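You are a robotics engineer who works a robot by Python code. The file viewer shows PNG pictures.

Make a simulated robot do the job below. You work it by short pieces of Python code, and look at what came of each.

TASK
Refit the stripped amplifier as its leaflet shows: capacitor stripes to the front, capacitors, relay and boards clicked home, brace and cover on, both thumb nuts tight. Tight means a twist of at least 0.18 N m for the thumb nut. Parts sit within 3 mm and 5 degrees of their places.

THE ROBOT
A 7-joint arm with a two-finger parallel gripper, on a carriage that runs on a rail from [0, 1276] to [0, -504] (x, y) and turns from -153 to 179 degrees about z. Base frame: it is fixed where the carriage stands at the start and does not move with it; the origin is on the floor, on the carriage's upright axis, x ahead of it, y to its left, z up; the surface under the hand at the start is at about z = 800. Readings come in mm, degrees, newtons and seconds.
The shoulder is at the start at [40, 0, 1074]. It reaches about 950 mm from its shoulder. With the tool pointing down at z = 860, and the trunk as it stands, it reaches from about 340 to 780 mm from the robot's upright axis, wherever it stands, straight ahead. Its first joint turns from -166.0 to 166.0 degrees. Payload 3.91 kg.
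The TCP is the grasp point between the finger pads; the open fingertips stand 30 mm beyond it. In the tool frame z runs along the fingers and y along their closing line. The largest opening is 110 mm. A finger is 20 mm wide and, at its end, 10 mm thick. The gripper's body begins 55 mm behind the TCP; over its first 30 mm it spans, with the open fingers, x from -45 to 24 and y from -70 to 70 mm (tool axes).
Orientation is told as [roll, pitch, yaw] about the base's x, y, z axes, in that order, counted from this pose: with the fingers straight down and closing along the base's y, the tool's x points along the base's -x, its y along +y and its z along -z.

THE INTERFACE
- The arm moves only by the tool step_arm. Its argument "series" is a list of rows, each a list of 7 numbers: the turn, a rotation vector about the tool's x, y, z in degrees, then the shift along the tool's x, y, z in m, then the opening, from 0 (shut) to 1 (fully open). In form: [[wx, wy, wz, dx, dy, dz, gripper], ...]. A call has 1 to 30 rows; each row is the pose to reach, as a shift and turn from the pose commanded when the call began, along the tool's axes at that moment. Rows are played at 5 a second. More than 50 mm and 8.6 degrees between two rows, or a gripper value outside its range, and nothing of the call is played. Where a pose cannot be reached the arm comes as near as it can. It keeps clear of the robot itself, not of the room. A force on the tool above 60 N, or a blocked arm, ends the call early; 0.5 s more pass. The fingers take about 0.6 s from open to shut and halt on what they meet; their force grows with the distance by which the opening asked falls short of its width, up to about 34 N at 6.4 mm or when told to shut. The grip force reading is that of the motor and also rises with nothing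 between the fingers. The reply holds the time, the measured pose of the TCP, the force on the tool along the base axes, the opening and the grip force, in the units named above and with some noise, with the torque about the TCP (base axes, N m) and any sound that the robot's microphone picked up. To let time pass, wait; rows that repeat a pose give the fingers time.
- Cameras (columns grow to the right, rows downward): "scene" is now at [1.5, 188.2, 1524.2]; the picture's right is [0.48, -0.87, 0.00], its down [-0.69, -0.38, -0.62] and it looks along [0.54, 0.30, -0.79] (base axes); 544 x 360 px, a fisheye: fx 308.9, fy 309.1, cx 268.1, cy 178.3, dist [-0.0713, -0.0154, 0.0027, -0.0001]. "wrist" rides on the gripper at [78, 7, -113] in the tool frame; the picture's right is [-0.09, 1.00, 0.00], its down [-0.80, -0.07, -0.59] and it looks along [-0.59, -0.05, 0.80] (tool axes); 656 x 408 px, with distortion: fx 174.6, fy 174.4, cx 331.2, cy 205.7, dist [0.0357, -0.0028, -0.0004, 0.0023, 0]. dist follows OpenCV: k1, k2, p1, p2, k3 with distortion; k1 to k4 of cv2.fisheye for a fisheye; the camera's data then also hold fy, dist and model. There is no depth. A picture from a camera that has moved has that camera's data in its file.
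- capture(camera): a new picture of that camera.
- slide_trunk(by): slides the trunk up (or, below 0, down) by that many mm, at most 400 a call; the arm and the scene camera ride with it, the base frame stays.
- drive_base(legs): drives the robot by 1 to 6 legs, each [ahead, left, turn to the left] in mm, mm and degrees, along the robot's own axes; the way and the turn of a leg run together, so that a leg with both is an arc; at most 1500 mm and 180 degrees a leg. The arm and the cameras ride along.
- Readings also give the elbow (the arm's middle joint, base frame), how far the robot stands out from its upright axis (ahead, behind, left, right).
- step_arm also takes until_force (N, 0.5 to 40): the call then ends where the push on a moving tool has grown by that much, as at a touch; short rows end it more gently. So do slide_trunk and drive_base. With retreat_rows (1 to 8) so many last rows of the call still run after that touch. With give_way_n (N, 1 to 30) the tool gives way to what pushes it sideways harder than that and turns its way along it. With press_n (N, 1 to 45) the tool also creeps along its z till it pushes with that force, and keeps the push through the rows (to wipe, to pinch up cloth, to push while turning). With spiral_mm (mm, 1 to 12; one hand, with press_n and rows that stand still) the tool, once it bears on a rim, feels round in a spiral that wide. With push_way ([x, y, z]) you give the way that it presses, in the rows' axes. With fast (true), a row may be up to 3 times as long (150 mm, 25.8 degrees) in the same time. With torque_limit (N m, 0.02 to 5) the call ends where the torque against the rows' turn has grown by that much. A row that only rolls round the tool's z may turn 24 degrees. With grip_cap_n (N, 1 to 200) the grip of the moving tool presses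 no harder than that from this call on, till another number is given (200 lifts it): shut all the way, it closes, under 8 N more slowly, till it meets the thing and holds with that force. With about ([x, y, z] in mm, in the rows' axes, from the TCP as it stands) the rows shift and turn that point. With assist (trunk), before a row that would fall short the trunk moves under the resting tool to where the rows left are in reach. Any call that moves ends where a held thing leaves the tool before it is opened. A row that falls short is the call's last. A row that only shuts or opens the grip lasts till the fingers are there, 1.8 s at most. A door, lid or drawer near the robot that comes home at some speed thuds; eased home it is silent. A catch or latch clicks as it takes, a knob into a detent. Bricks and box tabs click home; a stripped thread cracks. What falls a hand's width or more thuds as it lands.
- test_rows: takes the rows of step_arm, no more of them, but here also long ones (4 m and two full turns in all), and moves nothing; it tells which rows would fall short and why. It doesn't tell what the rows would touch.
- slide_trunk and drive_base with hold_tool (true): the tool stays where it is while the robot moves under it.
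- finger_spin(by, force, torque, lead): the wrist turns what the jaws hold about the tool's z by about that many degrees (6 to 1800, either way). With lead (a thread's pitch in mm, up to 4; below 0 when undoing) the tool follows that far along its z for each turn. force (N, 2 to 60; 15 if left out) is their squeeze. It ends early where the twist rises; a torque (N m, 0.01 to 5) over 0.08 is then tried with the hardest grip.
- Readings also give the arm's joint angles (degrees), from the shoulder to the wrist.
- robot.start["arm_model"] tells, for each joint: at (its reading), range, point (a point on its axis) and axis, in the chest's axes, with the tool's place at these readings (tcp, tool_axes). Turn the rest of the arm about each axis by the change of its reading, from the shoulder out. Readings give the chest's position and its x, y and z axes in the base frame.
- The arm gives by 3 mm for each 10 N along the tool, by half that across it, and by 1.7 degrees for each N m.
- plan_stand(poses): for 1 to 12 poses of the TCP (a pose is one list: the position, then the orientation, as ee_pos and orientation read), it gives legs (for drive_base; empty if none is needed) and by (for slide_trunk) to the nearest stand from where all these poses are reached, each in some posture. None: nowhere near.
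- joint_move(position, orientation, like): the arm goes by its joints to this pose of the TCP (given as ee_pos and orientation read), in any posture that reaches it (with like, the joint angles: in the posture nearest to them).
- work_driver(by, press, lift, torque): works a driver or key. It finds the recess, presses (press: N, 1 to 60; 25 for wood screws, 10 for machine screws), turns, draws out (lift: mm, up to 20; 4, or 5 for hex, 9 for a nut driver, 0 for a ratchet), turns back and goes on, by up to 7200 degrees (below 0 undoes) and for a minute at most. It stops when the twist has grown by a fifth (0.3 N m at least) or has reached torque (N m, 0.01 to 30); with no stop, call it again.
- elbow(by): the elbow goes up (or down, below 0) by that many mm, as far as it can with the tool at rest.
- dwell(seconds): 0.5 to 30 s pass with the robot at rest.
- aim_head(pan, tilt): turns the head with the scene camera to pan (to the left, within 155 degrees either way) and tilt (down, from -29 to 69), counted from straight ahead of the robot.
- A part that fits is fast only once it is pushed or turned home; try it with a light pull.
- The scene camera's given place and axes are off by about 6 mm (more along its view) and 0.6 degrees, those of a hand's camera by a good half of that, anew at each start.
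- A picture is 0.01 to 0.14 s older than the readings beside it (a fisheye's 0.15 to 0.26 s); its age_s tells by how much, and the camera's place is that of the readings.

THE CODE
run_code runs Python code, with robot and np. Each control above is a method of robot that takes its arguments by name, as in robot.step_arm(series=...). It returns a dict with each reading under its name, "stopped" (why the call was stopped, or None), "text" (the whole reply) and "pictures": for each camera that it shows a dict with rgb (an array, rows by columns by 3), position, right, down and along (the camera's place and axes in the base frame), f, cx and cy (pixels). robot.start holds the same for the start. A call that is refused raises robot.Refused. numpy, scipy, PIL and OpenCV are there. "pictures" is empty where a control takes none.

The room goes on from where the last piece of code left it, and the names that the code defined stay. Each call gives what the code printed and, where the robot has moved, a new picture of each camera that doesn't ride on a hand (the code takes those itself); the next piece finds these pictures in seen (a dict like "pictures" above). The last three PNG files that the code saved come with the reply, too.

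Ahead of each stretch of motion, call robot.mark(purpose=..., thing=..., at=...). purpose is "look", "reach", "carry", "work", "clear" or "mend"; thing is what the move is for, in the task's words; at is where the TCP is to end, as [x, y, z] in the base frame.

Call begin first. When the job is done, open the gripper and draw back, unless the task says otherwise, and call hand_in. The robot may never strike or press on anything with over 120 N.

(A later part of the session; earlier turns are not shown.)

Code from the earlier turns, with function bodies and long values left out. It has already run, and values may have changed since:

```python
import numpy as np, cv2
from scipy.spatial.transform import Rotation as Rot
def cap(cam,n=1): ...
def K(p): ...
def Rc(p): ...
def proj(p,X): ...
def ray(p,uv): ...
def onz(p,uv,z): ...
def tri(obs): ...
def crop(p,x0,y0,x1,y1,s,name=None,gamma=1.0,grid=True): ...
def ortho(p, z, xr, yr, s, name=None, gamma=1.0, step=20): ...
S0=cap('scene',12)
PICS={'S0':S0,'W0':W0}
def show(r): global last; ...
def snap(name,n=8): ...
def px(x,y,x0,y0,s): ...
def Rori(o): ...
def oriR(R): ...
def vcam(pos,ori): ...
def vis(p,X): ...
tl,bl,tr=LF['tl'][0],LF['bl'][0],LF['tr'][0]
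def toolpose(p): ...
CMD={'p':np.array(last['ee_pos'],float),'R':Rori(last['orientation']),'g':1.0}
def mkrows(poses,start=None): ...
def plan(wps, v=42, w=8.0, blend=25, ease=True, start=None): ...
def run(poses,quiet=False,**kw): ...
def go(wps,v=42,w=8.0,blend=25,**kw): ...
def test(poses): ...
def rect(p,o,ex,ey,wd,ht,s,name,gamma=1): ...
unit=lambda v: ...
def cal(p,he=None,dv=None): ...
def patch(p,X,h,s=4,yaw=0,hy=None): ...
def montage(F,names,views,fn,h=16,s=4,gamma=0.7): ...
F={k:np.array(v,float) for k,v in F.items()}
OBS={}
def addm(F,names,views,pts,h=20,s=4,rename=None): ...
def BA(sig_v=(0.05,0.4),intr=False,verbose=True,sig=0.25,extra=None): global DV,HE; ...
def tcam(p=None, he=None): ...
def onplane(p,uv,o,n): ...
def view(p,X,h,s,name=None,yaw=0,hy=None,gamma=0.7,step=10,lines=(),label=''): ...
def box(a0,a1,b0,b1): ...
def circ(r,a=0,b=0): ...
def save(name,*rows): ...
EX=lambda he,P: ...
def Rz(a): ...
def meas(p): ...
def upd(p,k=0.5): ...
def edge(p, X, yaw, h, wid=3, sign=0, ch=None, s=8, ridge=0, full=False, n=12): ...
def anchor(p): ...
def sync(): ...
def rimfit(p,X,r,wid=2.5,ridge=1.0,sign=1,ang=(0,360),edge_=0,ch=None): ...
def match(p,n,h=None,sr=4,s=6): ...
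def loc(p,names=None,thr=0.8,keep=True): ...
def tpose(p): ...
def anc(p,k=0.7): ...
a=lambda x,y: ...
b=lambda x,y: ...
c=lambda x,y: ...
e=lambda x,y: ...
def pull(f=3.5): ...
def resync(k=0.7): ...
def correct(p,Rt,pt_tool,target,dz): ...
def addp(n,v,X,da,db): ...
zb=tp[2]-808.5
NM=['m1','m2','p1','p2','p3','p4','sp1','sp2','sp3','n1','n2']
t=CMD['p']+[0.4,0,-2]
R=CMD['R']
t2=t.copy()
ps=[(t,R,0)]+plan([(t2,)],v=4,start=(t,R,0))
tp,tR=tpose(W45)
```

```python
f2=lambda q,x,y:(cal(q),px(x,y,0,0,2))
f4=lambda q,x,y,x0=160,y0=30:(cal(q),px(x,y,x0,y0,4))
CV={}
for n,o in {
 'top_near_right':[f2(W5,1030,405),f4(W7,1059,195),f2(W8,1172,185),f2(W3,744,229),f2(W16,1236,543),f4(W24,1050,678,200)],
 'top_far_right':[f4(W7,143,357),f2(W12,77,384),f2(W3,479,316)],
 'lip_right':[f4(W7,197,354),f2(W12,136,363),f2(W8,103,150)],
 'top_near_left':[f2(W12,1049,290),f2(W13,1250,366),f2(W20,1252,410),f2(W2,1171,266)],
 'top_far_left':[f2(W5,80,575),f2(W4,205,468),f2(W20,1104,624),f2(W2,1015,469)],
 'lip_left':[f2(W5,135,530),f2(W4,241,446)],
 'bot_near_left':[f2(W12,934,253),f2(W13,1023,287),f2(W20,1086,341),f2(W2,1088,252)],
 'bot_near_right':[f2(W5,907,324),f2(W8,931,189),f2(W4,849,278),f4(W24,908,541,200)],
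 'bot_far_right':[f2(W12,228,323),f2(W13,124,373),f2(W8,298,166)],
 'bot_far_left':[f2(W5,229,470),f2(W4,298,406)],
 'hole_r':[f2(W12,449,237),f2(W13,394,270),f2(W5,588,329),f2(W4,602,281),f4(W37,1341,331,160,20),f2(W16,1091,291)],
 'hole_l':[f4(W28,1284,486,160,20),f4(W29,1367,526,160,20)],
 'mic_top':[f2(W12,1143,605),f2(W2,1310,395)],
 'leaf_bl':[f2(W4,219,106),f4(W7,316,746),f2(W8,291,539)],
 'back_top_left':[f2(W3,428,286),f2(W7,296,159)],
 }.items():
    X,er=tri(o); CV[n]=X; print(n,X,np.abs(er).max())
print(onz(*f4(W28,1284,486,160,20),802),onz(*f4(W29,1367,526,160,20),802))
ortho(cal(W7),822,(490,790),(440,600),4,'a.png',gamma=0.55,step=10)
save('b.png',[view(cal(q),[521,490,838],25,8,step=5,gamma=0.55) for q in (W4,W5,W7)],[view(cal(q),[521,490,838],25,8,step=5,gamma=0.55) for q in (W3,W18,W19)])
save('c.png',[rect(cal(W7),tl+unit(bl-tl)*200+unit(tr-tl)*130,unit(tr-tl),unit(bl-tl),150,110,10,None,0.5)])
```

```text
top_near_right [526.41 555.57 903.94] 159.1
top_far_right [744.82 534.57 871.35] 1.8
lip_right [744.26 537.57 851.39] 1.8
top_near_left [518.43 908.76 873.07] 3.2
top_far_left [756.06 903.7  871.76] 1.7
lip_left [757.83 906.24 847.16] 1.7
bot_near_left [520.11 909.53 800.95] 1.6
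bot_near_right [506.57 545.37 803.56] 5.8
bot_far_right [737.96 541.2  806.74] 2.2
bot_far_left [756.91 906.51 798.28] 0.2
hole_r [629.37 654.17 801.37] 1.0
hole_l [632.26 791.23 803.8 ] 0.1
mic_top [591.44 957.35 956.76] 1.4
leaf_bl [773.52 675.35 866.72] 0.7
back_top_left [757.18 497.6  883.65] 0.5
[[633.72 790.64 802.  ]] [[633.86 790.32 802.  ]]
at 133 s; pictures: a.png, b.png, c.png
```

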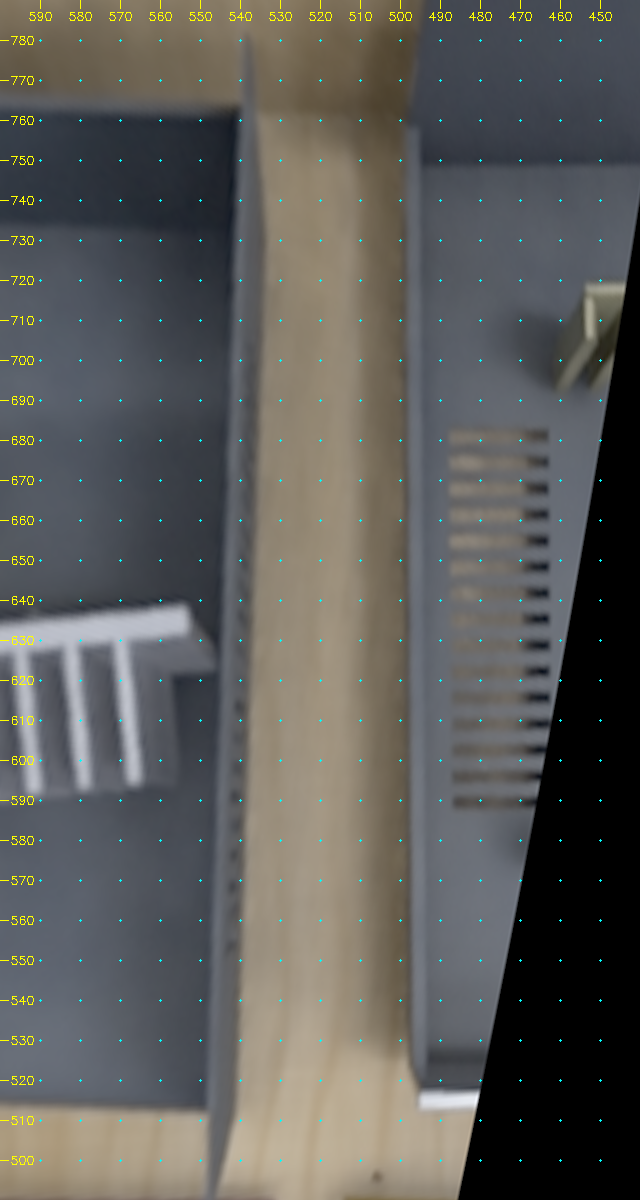

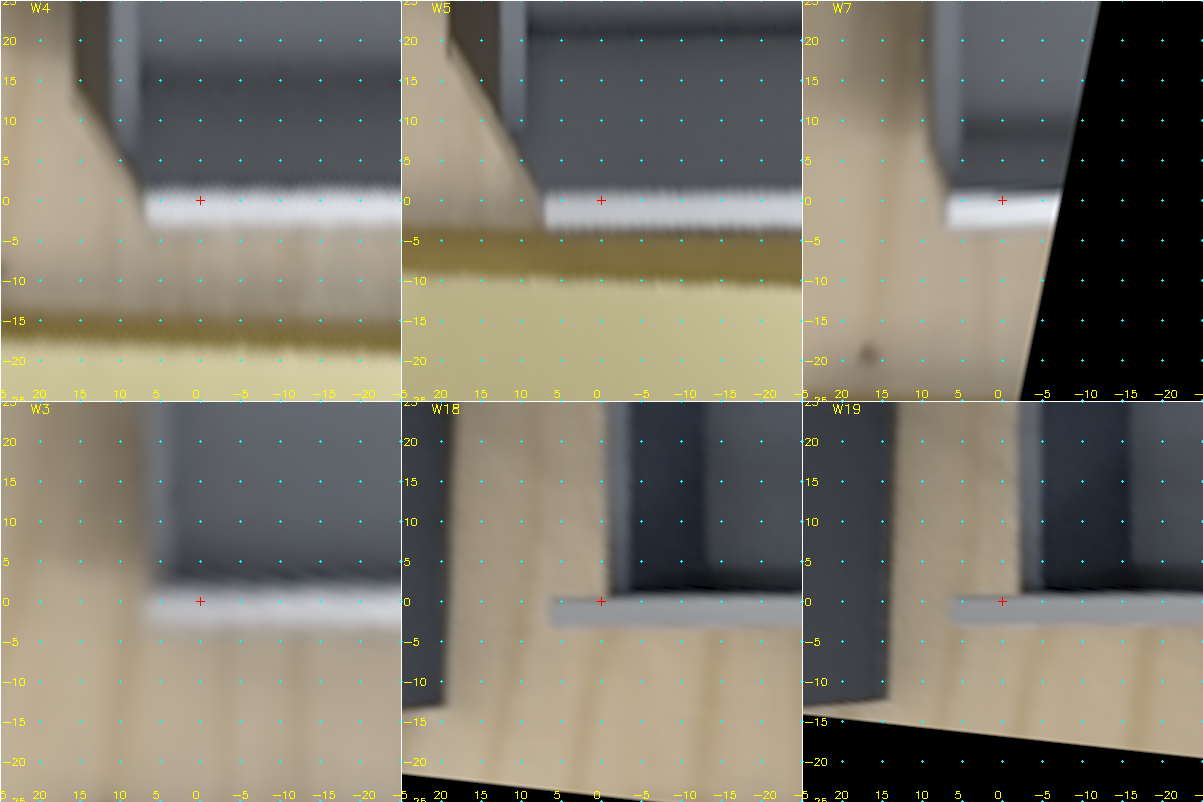

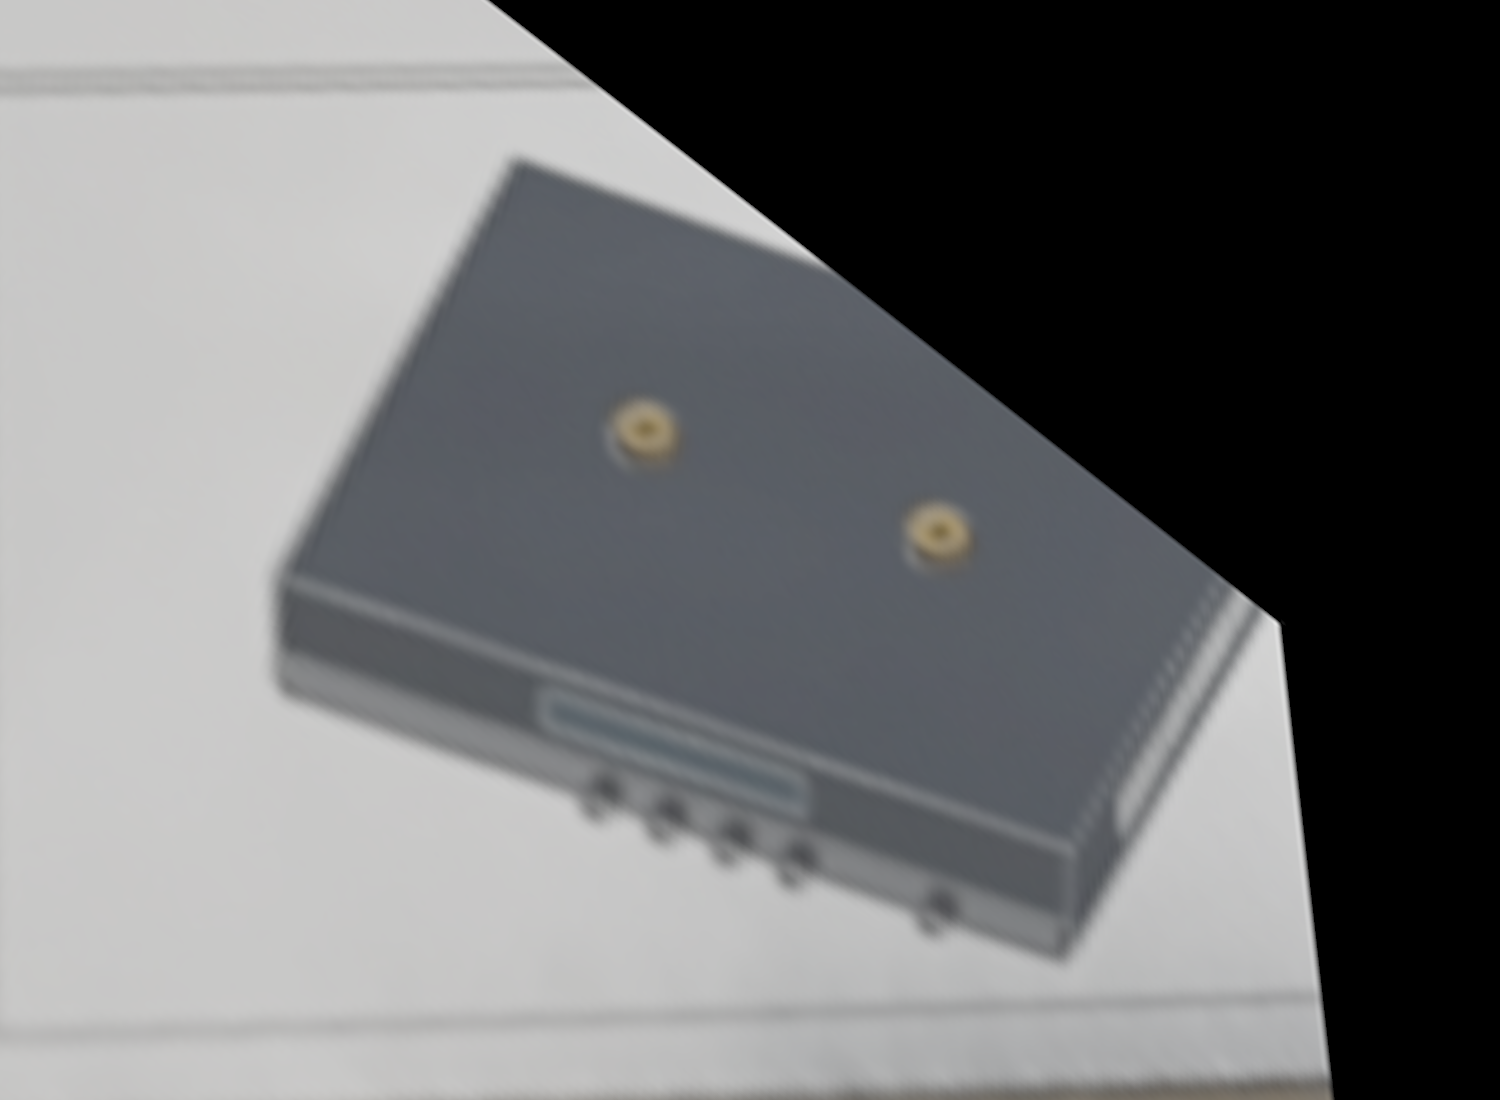

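```python
F.update({k:np.array(v,float) for k,v in {'hr':[629.4,654.2,802],'hl':[633.8,790,802],'cnr':[506,542,872],'cfr':[745,535,872],'cnl':[518,909,872],'cfl':[757,902,872],'bnr':[506,545,802],'bnl':[518,908,802],'lr':[744,538,850],'ll':[756,900,850]}.items()})
VV=['W7','W8','W9','W10','W11','W12','W13','W16','W17','W18','W20','W21','W24','W25','W28','W29','W30','W32','W33','W34','W37','W38']
TILES={}
def tiles(names,fn,h=8,s=8,mx=11,VV=VV,gamma=0.5):
    rows=[];idx=[]
    for n in names:
        row=[];ii=[]
        cand=[v for v in VV if vis(cal(PICS[v]),F[n][None])[0] is not None]
        cand.sort(key=lambda v:(F[n]-cal(PICS[v])['position'])@cal(PICS[v])['along'])
        for v in cand[:mx]:
            c=(np.clip(patch(cal(PICS[v]),F[n],h,s)/255,0,1)**gamma*255).astype(np.uint8).copy(); m=c.shape[0]//2
            cv2.drawMarker(c,(m,m),(255,0,0),cv2.MARKER_CROSS,7,1); cv2.putText(c,f'{v} {n}',(2,11),0,0.38,(255,255,0),1); c[0]=255;c[:,0]=255
            row.append(c);ii.append((n,v,F[n].copy(),cal(PICS[v])))
        if row: rows.append(row);idx.append(ii)
    TILES[fn]=(idx,h,s); save(fn,*rows)
def addt(fn,pts):
    idx,h,s=TILES[fn]; T=2*int(h*s)+1
    for x,y in pts:
        i,j=int(x//T),int(y//T); n,v,X,p=idx[j][i]
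        OBS[(n,v)]=proj(p,X+[-(y-j*T-T//2)/s,-(x-i*T-T//2)/s,0])[0]
tiles(['hr','hl','cnr','cfr','cnl','cfl','bnr','bnl','lr','ll'],'a.png')
save('b.png',[crop(S1,260,70,360,190,8,gamma=0.7),crop(S3,235,55,335,175,8,gamma=0.7)])
save('c.png',[crop(S0,410,90,520,225,8,gamma=0.7)])
```

```text
at 133 s; pictures: a.png, b.png, c.png
```

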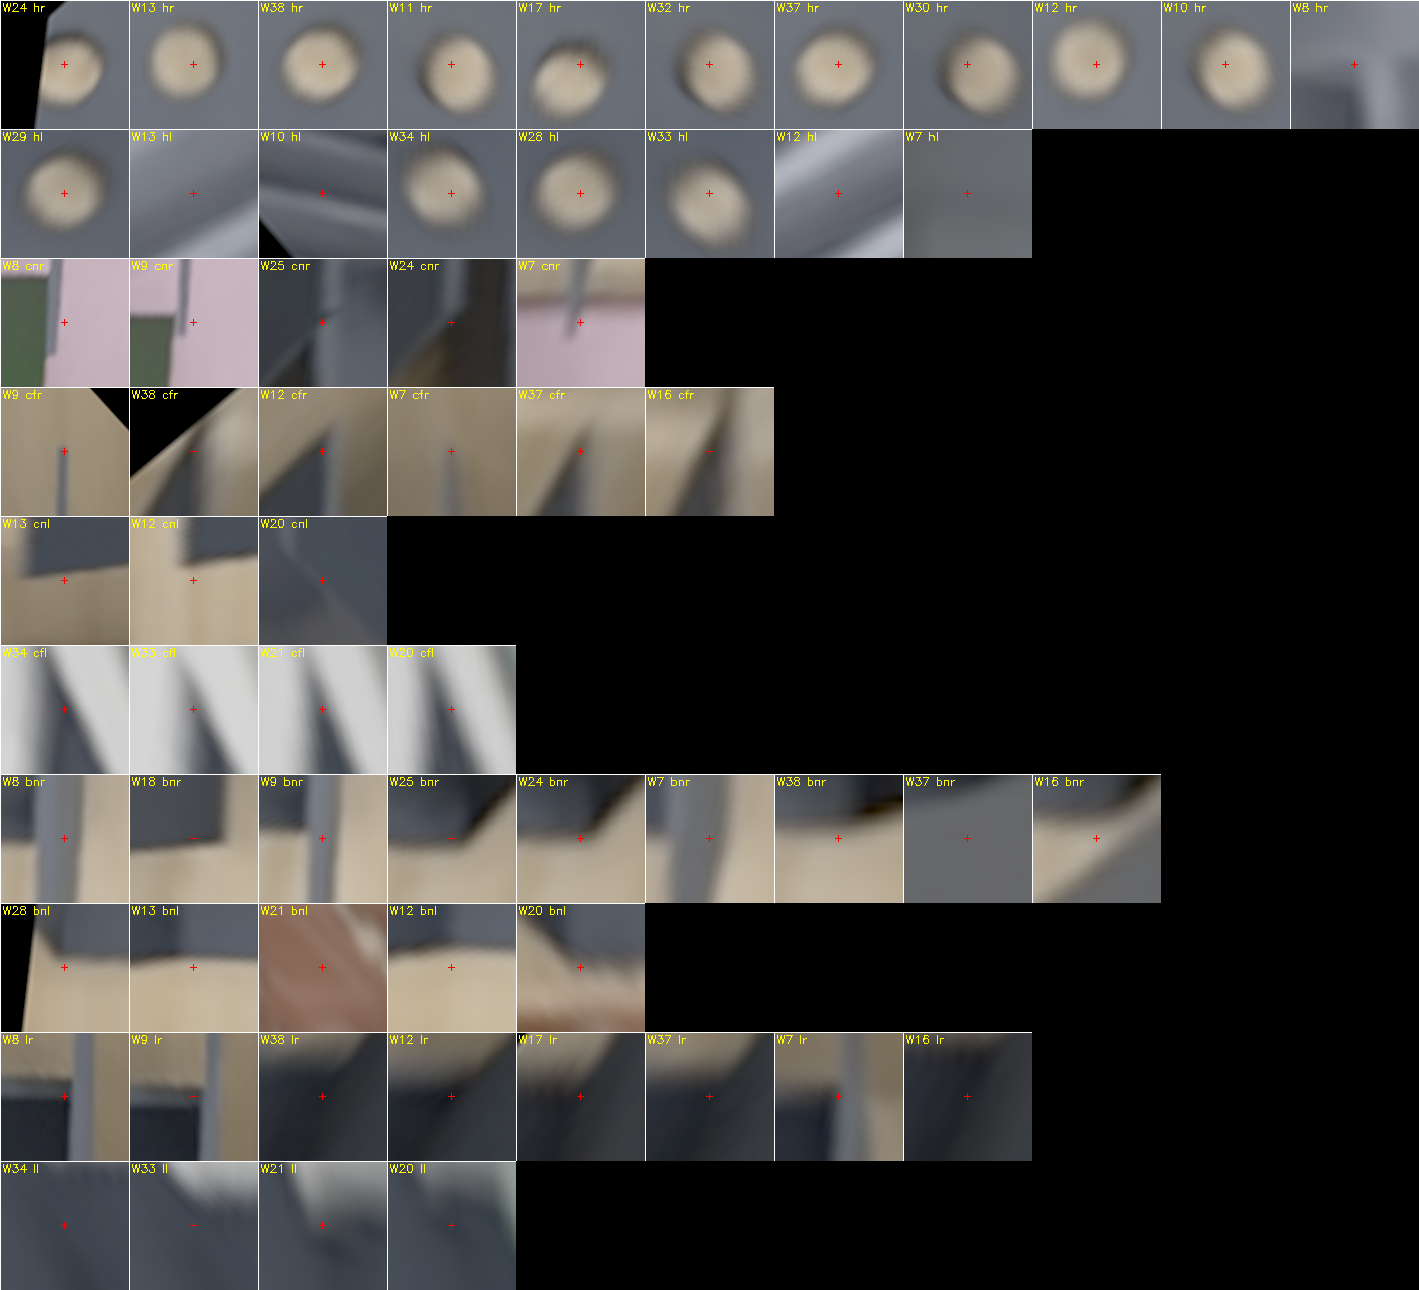

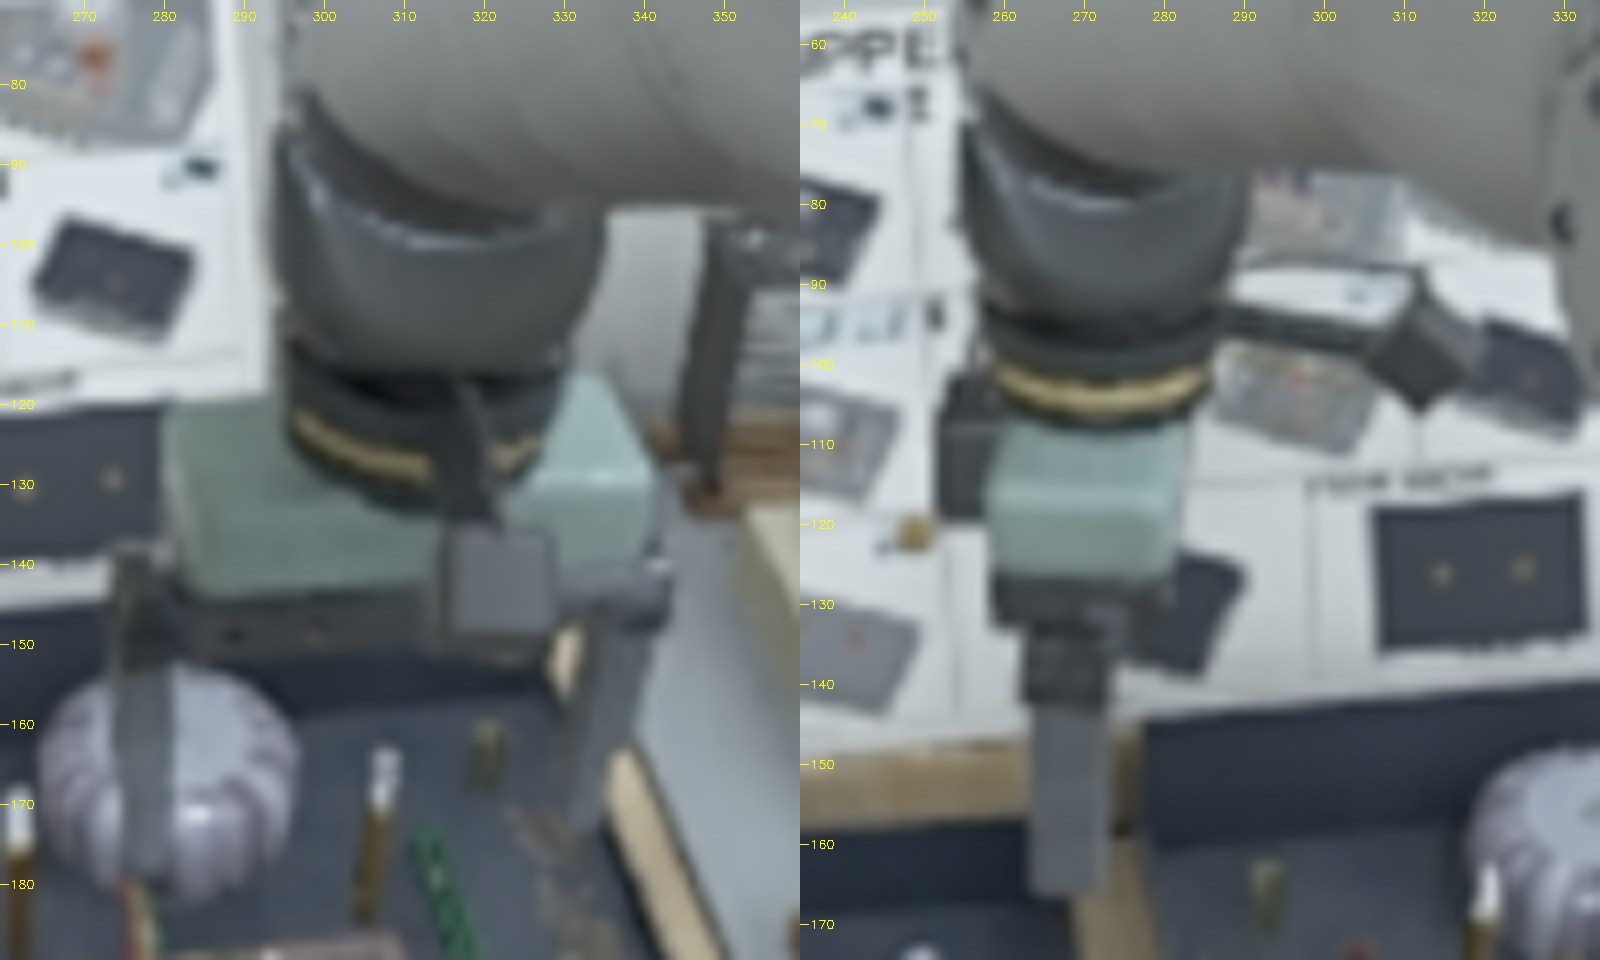

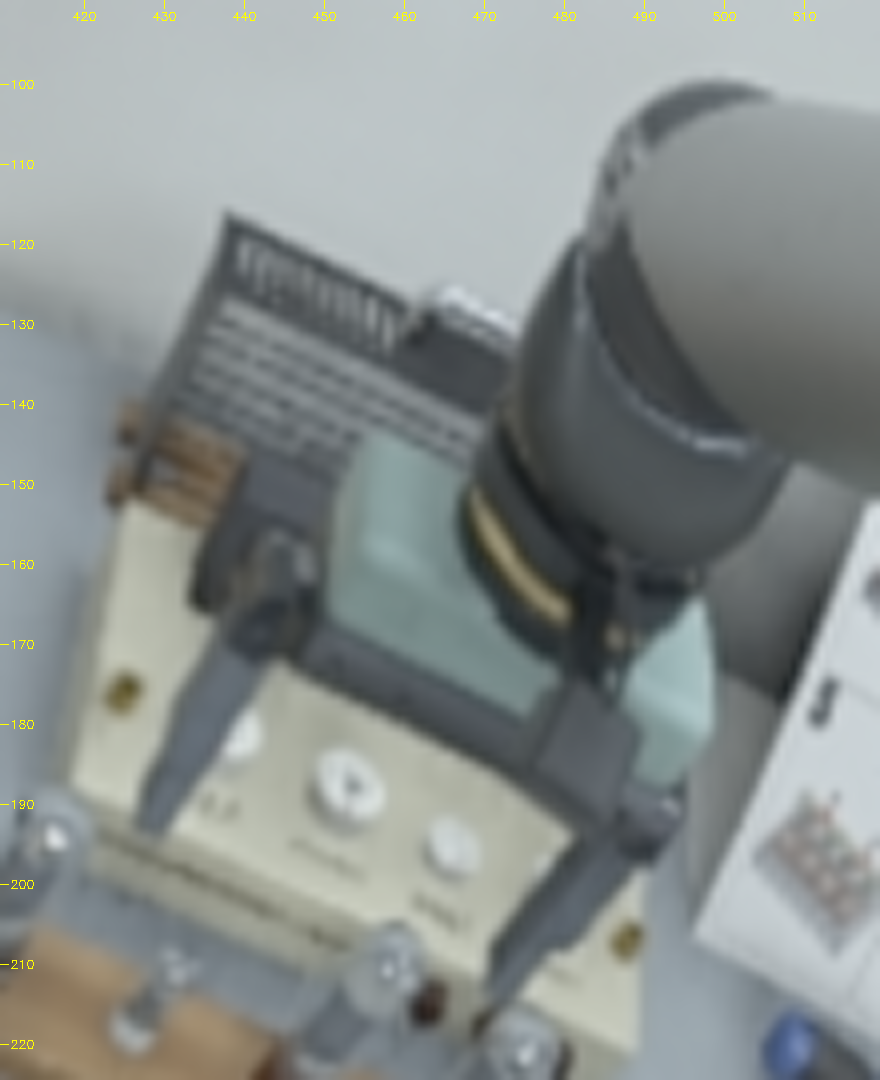

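```python
p0=CMD['p'].copy()
robot.mark(purpose='clear',thing='brace',at=[p0[0],p0[1]+40,965])
run([(p0,CMD['R'],0.30)]); resync(); p0=CMD['p'].copy()
r=go([([p0[0],p0[1],965],None,0.30),([p0[0]+5,p0[1]+50,968],)],blend=25)
snap('W46');loc(W46,names=NM)
crop(W46,0,0,656,408,2,'a.png',gamma=0.7)
robot.mark(purpose='reach',thing='cover',at=[751,740,835])
r=show(robot.drive_base(legs=[[0,120,0]])); print(r['robot x, y, heading']); resync(1.0)
g=np.array([751,740,892.])
ps=plan([([700,735,960],[0,0,-91.95],0.28),([g[0],g[1],935],),(g,)],v=36,blend=[40,15])
test(ps+plan([([751,740,834],)],start=ps[-1]))
```

```text
t: 133.2 | ee_pos: [638.2, 318.4, 909.4] | orientation: [-0.1, 0.1, -89.4] | ft_force: [-0.2, 0.3, 0.1] | torque: [-0.01, -0.01, 0.01] | opening: 33.4 | gripper_force: 0.1 | joint angles: [-1.1, 53.0, -30.8, 76.8, 28.9, 58.1, 54.3]
    {'mean force': [0.17, -0.12, -0.35], "joints allow a turn about the tool's z of": [130.0, -270.0]}
t: 134.5 | ee_pos: [643.0, 369.0, 970.6] | orientation: [-0.1, 0.0, -89.4] | ft_force: [0.7, 0.6, 0.7] | torque: [0.01, -0.01, -0.01] | opening: 33.4 | gripper_force: 0.1 | joint angles: [-6.8, 47.3, -32.3, 77.3, 26.2, 62.9, 60.2]
    {"joints allow a turn about the tool's z of": [130.0, -280.0]}
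loc W46 [ 0.05 -0.01 -0.08 -0.49  0.51 -0.31] {'p1': 0.2, 'sp2': 0.1, 'n1': 0.3}
t: 135.9 | ee_pos: [640.6, 488.9, 970.2] | orientation: [-0.1, 0.1, -89.4] | ft_force: [0.0, -0.4, 1.2] | torque: [0.0, -0.01, 0.0] | opening: 33.4 | gripper_force: 0.1 | joint angles: [-6.8, 47.3, -32.3, 77.3, 26.2, 62.9, 60.2]
[-3.7, 622.3, -0.1]
every row is in reach
at 136 s; pictures: scene, a.png
```

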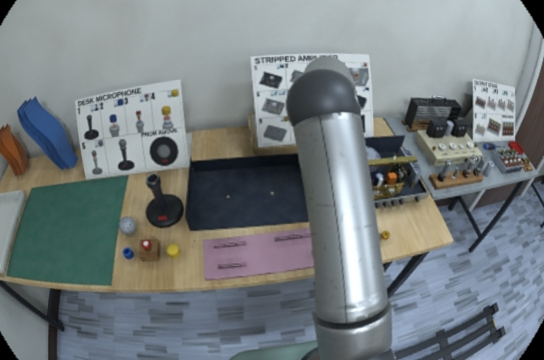

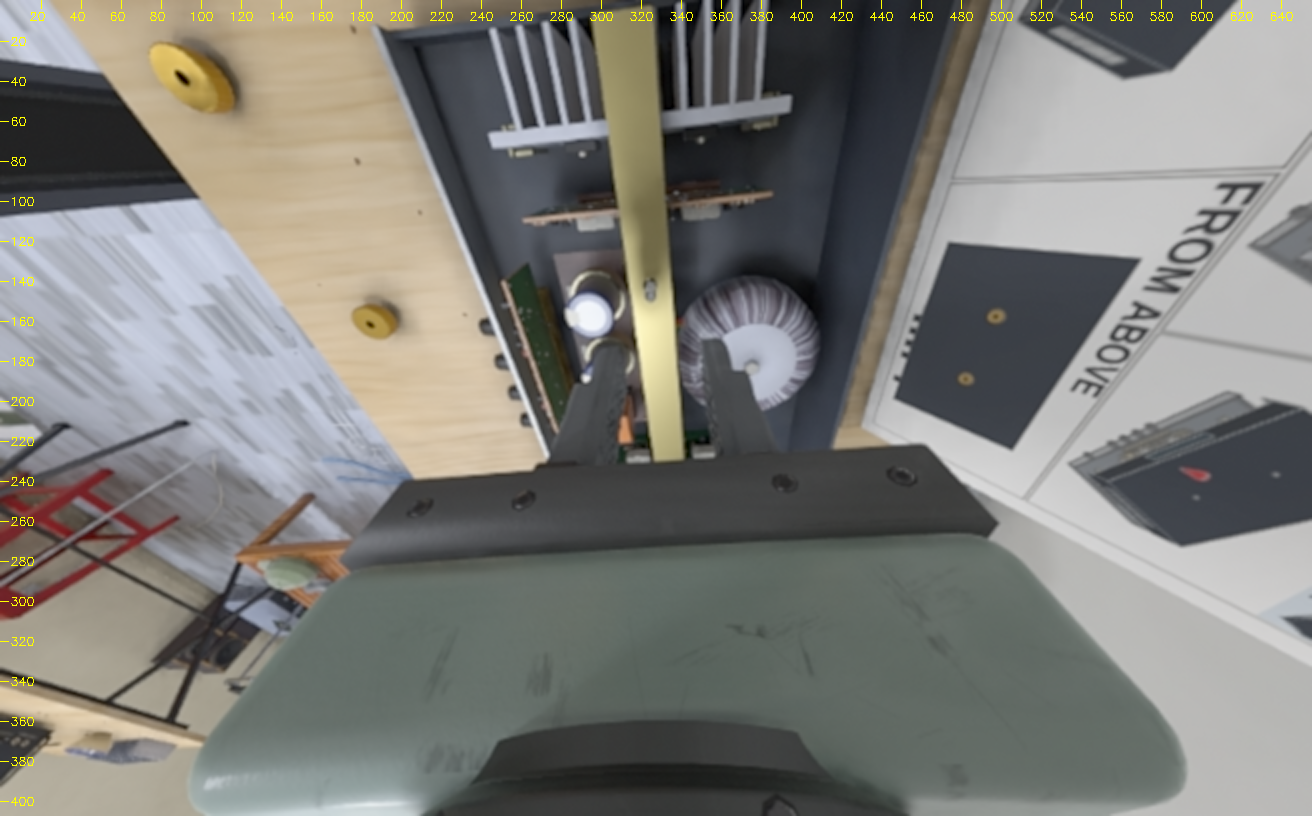

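```python
snap('W47');loc(W47,names=NM)
r=run(ps)
snap('W48');upd(W48,0.5);snap('S48')
crop(W48,0,0,656,408,2,'a.png',gamma=0.6)
save('b.png',[view(cal(W48),[751,740,850],100,5,yaw=-91.95,hy=30,gamma=0.5)])
crop(W47,0,0,656,408,2,'c.png',gamma=0.6)
```

```text
loc W47 [ 0.02 -0.01 -0.    0.06  0.09 -0.08] {'sp2': 0.2, 'n1': 0.2, 'n2': 0.0}
t: 138.9 | ee_pos: [751.1, 741.2, 893.2] | orientation: [-0.2, 0.1, -91.8] | ft_force: [0.1, 0.3, -0.2] | torque: [0.02, 0.02, -0.01] | opening: 30.5 | gripper_force: 0.0 | joint angles: [-18.5, 71.2, -28.1, 39.3, 27.8, 74.0, 92.1]
    {"joints allow a turn about the tool's z of": [80.0, -280.0]}
cmd [751. 740. 892.] ee-cmd [0.1 1.2 1.2] cam-cmd [-0.64  2.39  0.43] rot [0.14 0.25 0.11]
at 139 s; pictures: scene, a.png, b.png, c.png
```

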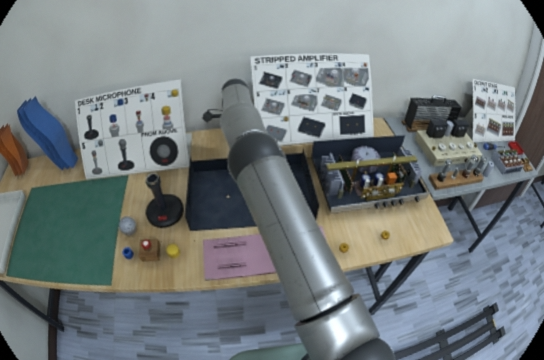

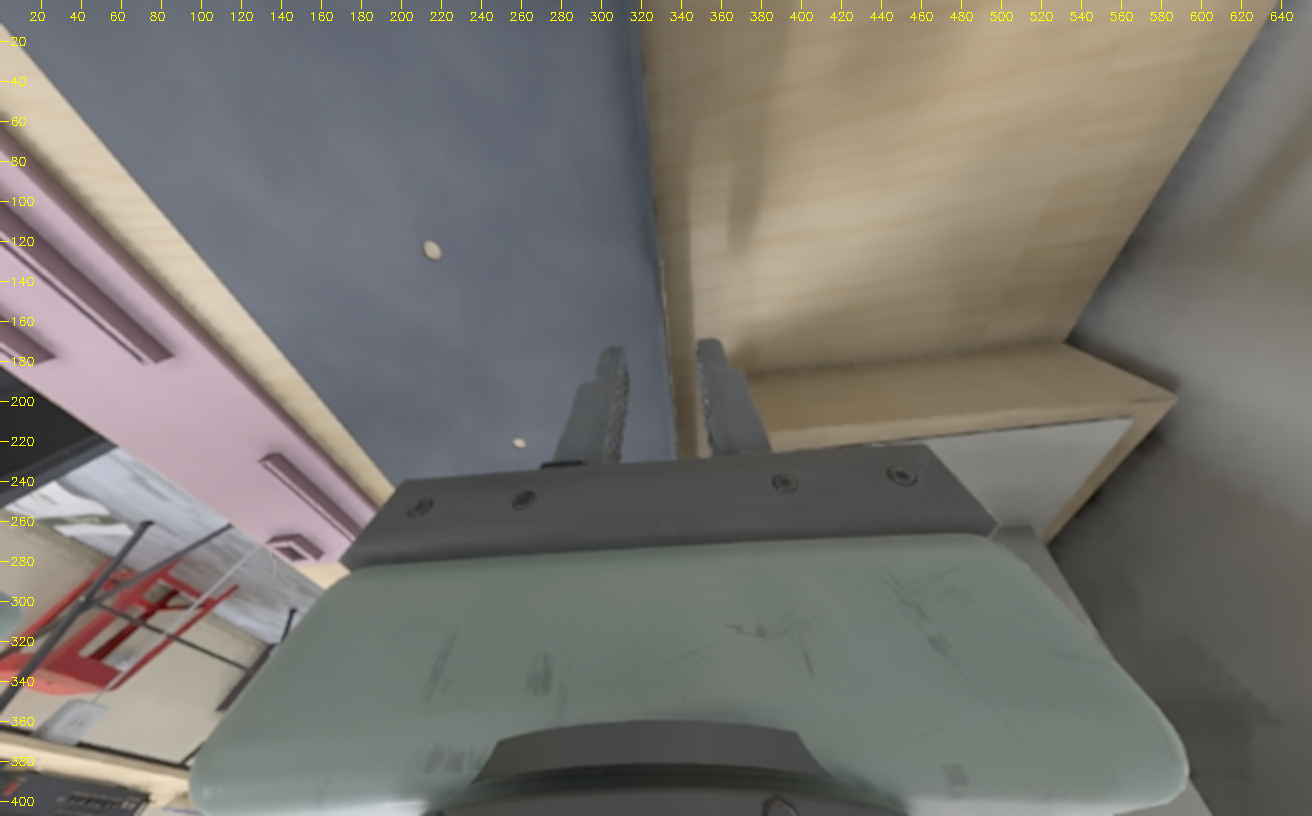

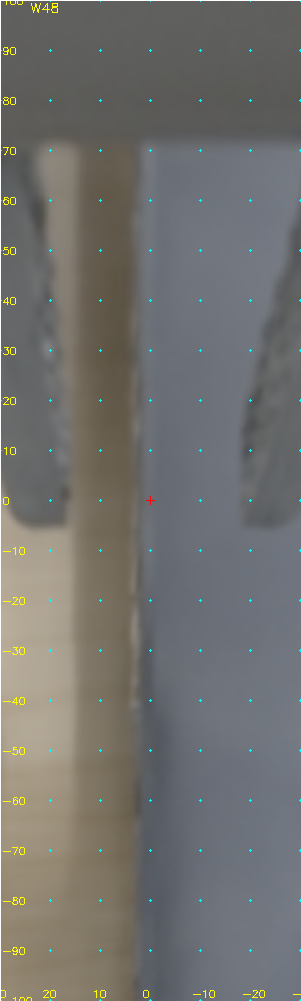

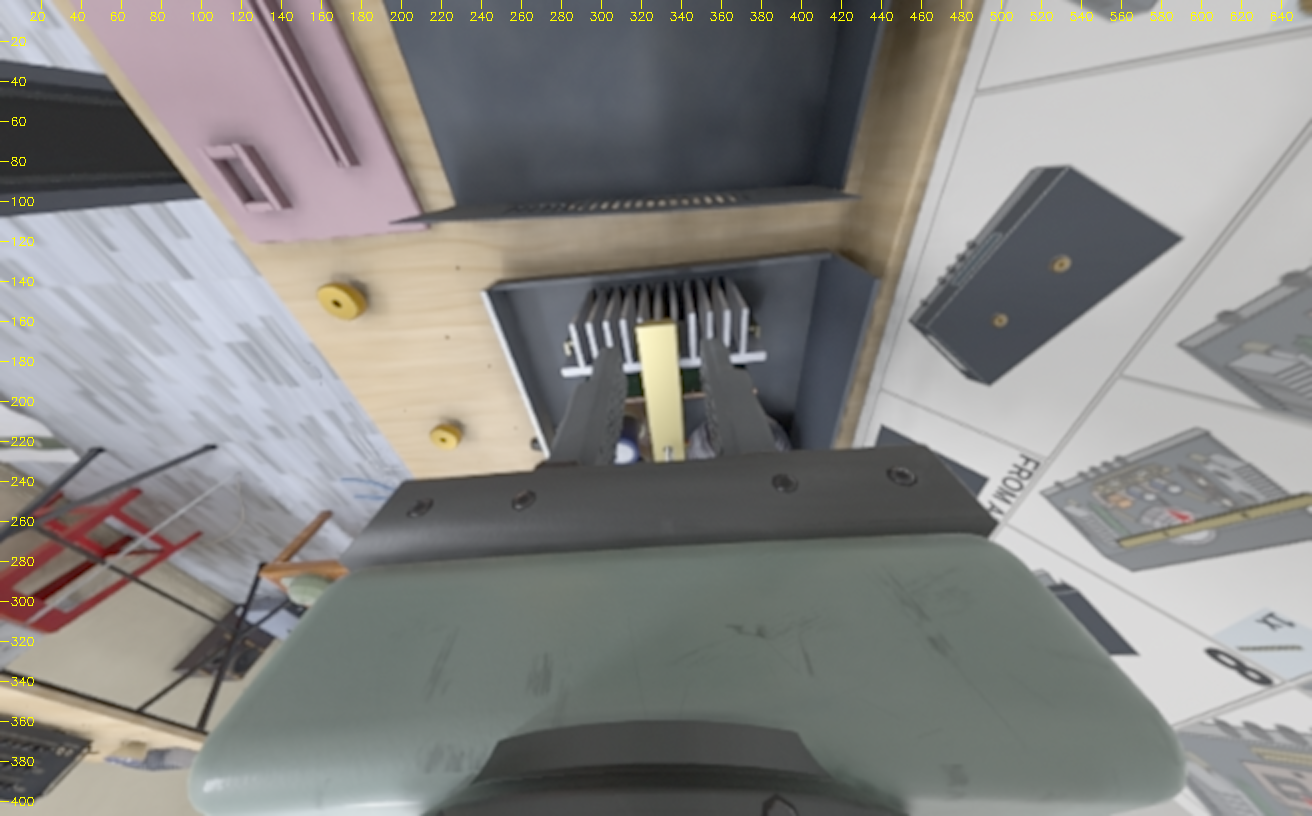

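```python
p=cal(W48)
st=onz(p,[(380,189),(532,171)],800); lf=onz(p,[(400,223),(565,209.5)],866); print(st,lf)
print('holes',rimfit(p,F['hl'],4.3,edge_=-1),rimfit(p,F['hr'],4.3,edge_=-1))
e=edge(p,[753.5,760,801],-91.95,90,ch=[1,0,-1]); print('lip',e,'open edge',edge(p,[513,740,802],-91.95,90,ch=[1,0,-1]))
if st[:,1].max()<695:
    g=np.array([751.2,741,834.5])
    r=go([(g,[0,0,-92.0],0.16)],v=16,until_force=10)
    if not r['stopped']: r=run([(CMD['p'],CMD['R'],0.0)]*2)
    snap('W49');upd(W49,0.0)
    crop(W49,0,0,656,408,2,'a.png',gamma=0.6)
    p=cal(W49);print('holes',rimfit(p,F['hl'],4.3,edge_=-1))
```

```text
[[810.28 687.82 800.  ]
 [987.76 690.22 800.  ]] [[816.36 685.63 866.  ]
 [962.72 685.61 866.  ]]
holes [ 0.99 -0.38  3.94  0.09] [ 0.38 -0.12  3.85  0.09]
lip [-0.95 -0.31  0.17] open edge [-0.57 -0.09  0.04]
t: 141.7 | ee_pos: [750.6, 741.4, 833.3] | orientation: [-0.3, 0.1, -91.8] | ft_force: [0.4, -1.2, 0.1] | torque: [-0.01, 0.03, -0.02] | opening: 18.3 | gripper_force: 0.0 | joint angles: [-17.9, 75.9, -27.0, 38.8, 28.2, 69.7, 91.9]
    {"joints allow a turn about the tool's z of": [80.0, -280.0]}
t: 142.5 | ee_pos: [750.1, 741.6, 833.0] | orientation: [0.1, 0.0, -92.1] | ft_force: [-1.4, 0.4, -0.8] | torque: [0.04, -0.01, -0.09] | opening: 1.9 | gripper_force: 33.7 | joint angles: [-18.2, 75.5, -27.0, 39.7, 28.2, 69.0, 91.9]
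    {'mean force': [-0.64, 0.12, 0.03], "joints allow a turn about the tool's z of": [80.0, -280.0]}
cmd [751.2 741.  834.5] ee-cmd [-1.1  0.6 -1.5] cam-cmd [-0.43 -0.34 -0.32] rot [ 0.04 -0.06 -0.03]
holes [ 1.27 -0.8   3.74  0.07]
at 143 s; pictures: scene, a.png
```

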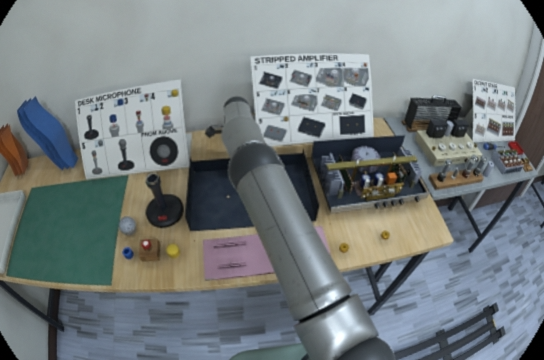

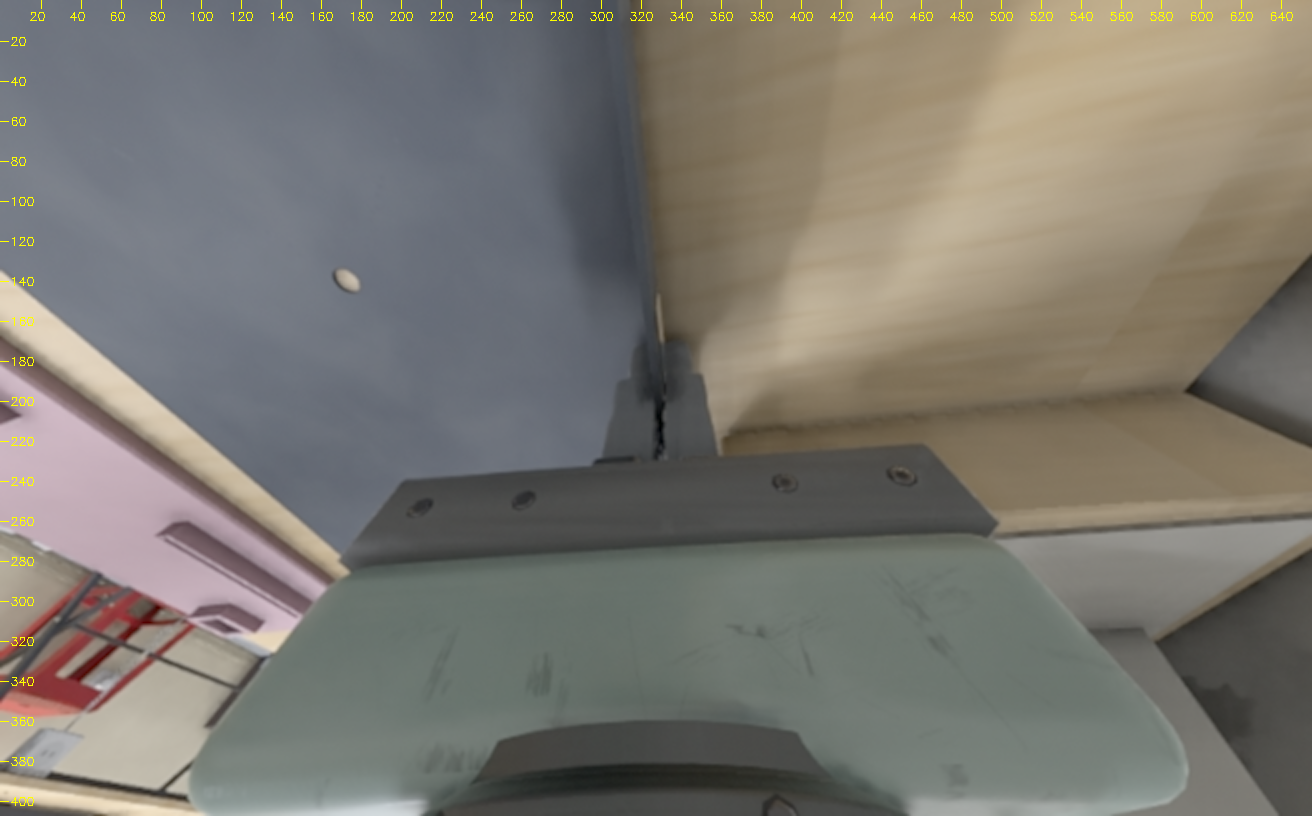

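```python
def Ry(a): return Rot.from_euler('y',a,degrees=True).as_matrix()
upd(W49,0.6)
RC0=Rz(-2.05)@Ry(180); pC0=np.array([632.3,722.0,800])
G_R=RC0.T@CMD['R']; G_p=RC0.T@(CMD['p']-pC0); print(G_p)
def coverpose(phi,psi,ptC,X,g=0):
    RC=Rz(psi)@Ry(phi); pC=np.array(X,float)-RC@np.array(ptC,float)
    return (pC+RC@G_p,RC@G_R,g)
sm=lambda u:np.clip(u,0,1)**2*(3-2*np.clip(u,0,1))
E0=pC0+RC0@[120,0,0]
ps=[]
for u in sm(np.arange(1,25)/24):
    phi=180-89.2*u
    xc=E0[0]+240-59*(0.35*u+0.65*u*u)
    E=[xc+240*np.cos(np.radians(phi)),E0[1]-14*sm(u*3),800+14*sm(u*3.5)-7*sm((u-.7)/.3)]
    ps.append(coverpose(phi,-2.05*(1-sm(u)),[120,0,0],E))
print(np.array([p[0] for p in ps])[::3],oriR(ps[-1][1]))
rt=test(ps)
if 'every row is in reach' in rt['text']:
    robot.mark(purpose='carry',thing='cover',at=(ps[-1][0]-[0,0,7]).tolist())
    r=run(ps+[ps[-1]])
    snap('W50');upd(W50,0.0);snap('S50')
    crop(W50,0,0,656,408,2,'a.png',gamma=0.6); crop(S50,130,60,400,290,4,'b.png',gamma=0.7)
```

```text
cmd [751.2 741.  834.5] ee-cmd [-1.1  0.6 -1.5] cam-cmd [-0.43 -0.34 -0.32] rot [ 0.04 -0.06 -0.03]
[-117.68   23.3   -33.95]
[[ 750.37  741.08  835.84]
 [ 745.1   739.64  863.41]
 [ 734.26  733.33  918.32]
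 [ 719.    731.21  973.67]
 [ 701.41  733.76 1018.26]
 [ 684.2   735.2  1044.68]
 [ 670.05  735.58 1049.04]
 [ 661.26  735.6  1046.05]] [ 89.23  -0.03 -89.97]
every row is in reach
t: 148.4 | ee_pos: [659.8, 735.2, 1046.8] | orientation: [88.9, -0.1, -89.9] | ft_force: [-0.2, 0.3, -8.6] | torque: [0.22, 0.18, -0.01] | opening: 1.9 | gripper_force: 34.4 | joint angles: [-18.5, 35.3, -3.9, 121.0, 16.6, -65.4, 85.4]
    {"joints allow a turn about the tool's z of": [200.0, -340.0]}
cmd [ 659.39  735.59 1045.13] ee-cmd [ 0.41 -0.39  1.67] cam-cmd [ 1.29 -1.15 -0.46] rot [-0.06  0.35  0.04]
at 148 s; pictures: scene, a.png, b.png
```

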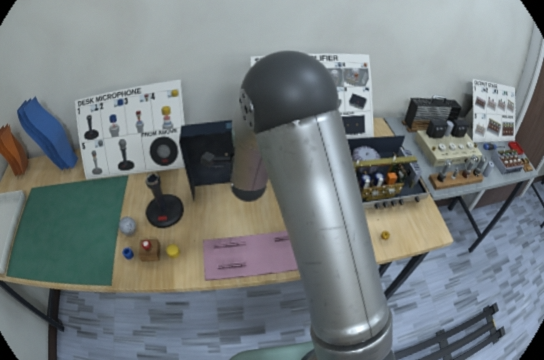

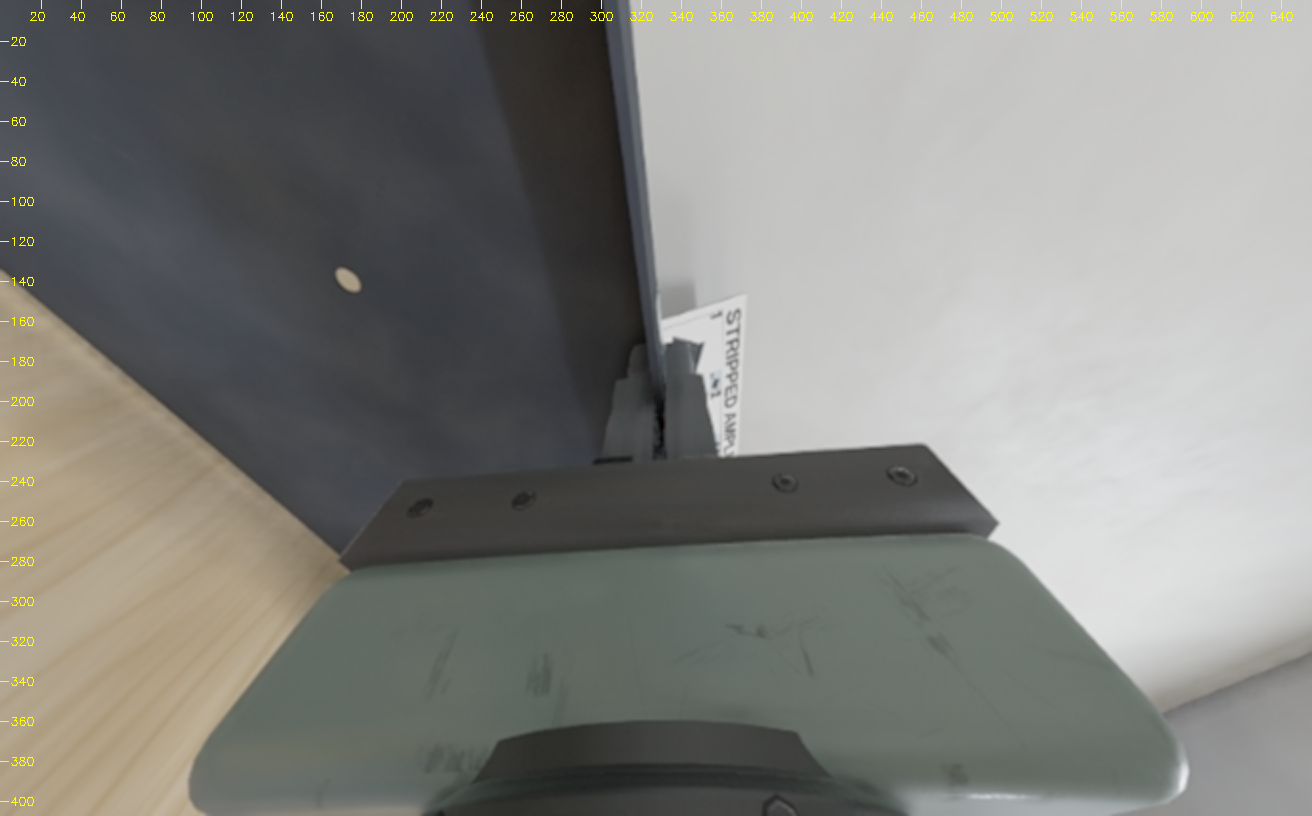

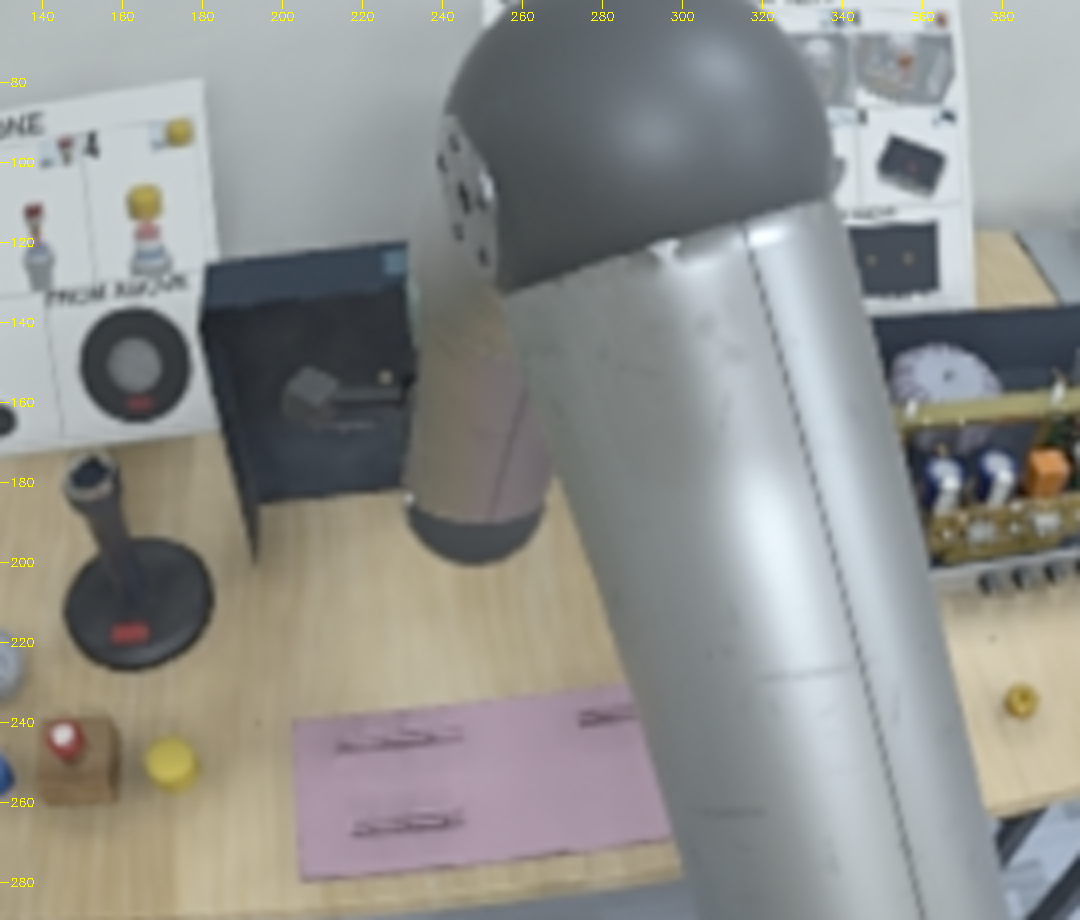

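```python
ps=plan([(CMD['p']-[0,0,9.5],)],v=3)
r=run(ps+[ps[-1]]*2)
snap('W51');upd(W51,0.0)
def cover_in(p):
    tp,tR=tpose(p); RC=tR@G_R.T; return tp-RC@G_p,RC
for q in (W49,W50,W51):
    print(q['name'],rimfit(tcam(q),[44.3,-117.7,32],4.0,edge_=-1),edge(tcam(q),[20,-237.7,32],0,60,ch=[1,0,-1],wid=5))
pC,RC=cover_in(W51); print(pC,Rot.from_matrix(RC@Ry(-90)).as_rotvec(degrees=True))
```

```text
t: 149.6 | ee_pos: [659.0, 734.4, 1039.3] | orientation: [89.2, 0.0, -90.0] | ft_force: [-1.6, -0.2, 0.1] | torque: [0.15, 0.16, 0.01] | opening: 1.9 | gripper_force: 33.7 | joint angles: [-18.5, 36.5, -3.8, 120.7, 16.7, -66.6, 85.7]
    {'mean force': [-1.64, 0.05, -0.24], "joints allow a turn about the tool's z of": [190.0, -330.0]}
cmd [ 659.39  735.59 1035.63] ee-cmd [-0.39 -1.19  3.67] cam-cmd [ 1.27 -1.37  3.74] rot [-0.04  0.02 -0.04]
W49 [0.23 0.55 3.73 0.06] [0.1  0.05 0.04]
W50 [0.2  0.72 3.99 0.13] [0.32 0.32 0.05]
W51 [0.12 0.66 3.97 0.13] [0.2  0.36 0.05]
[692.92 710.65 921.27] [-0.12  0.81 -0.05]
at 150 s; pictures: scene
```

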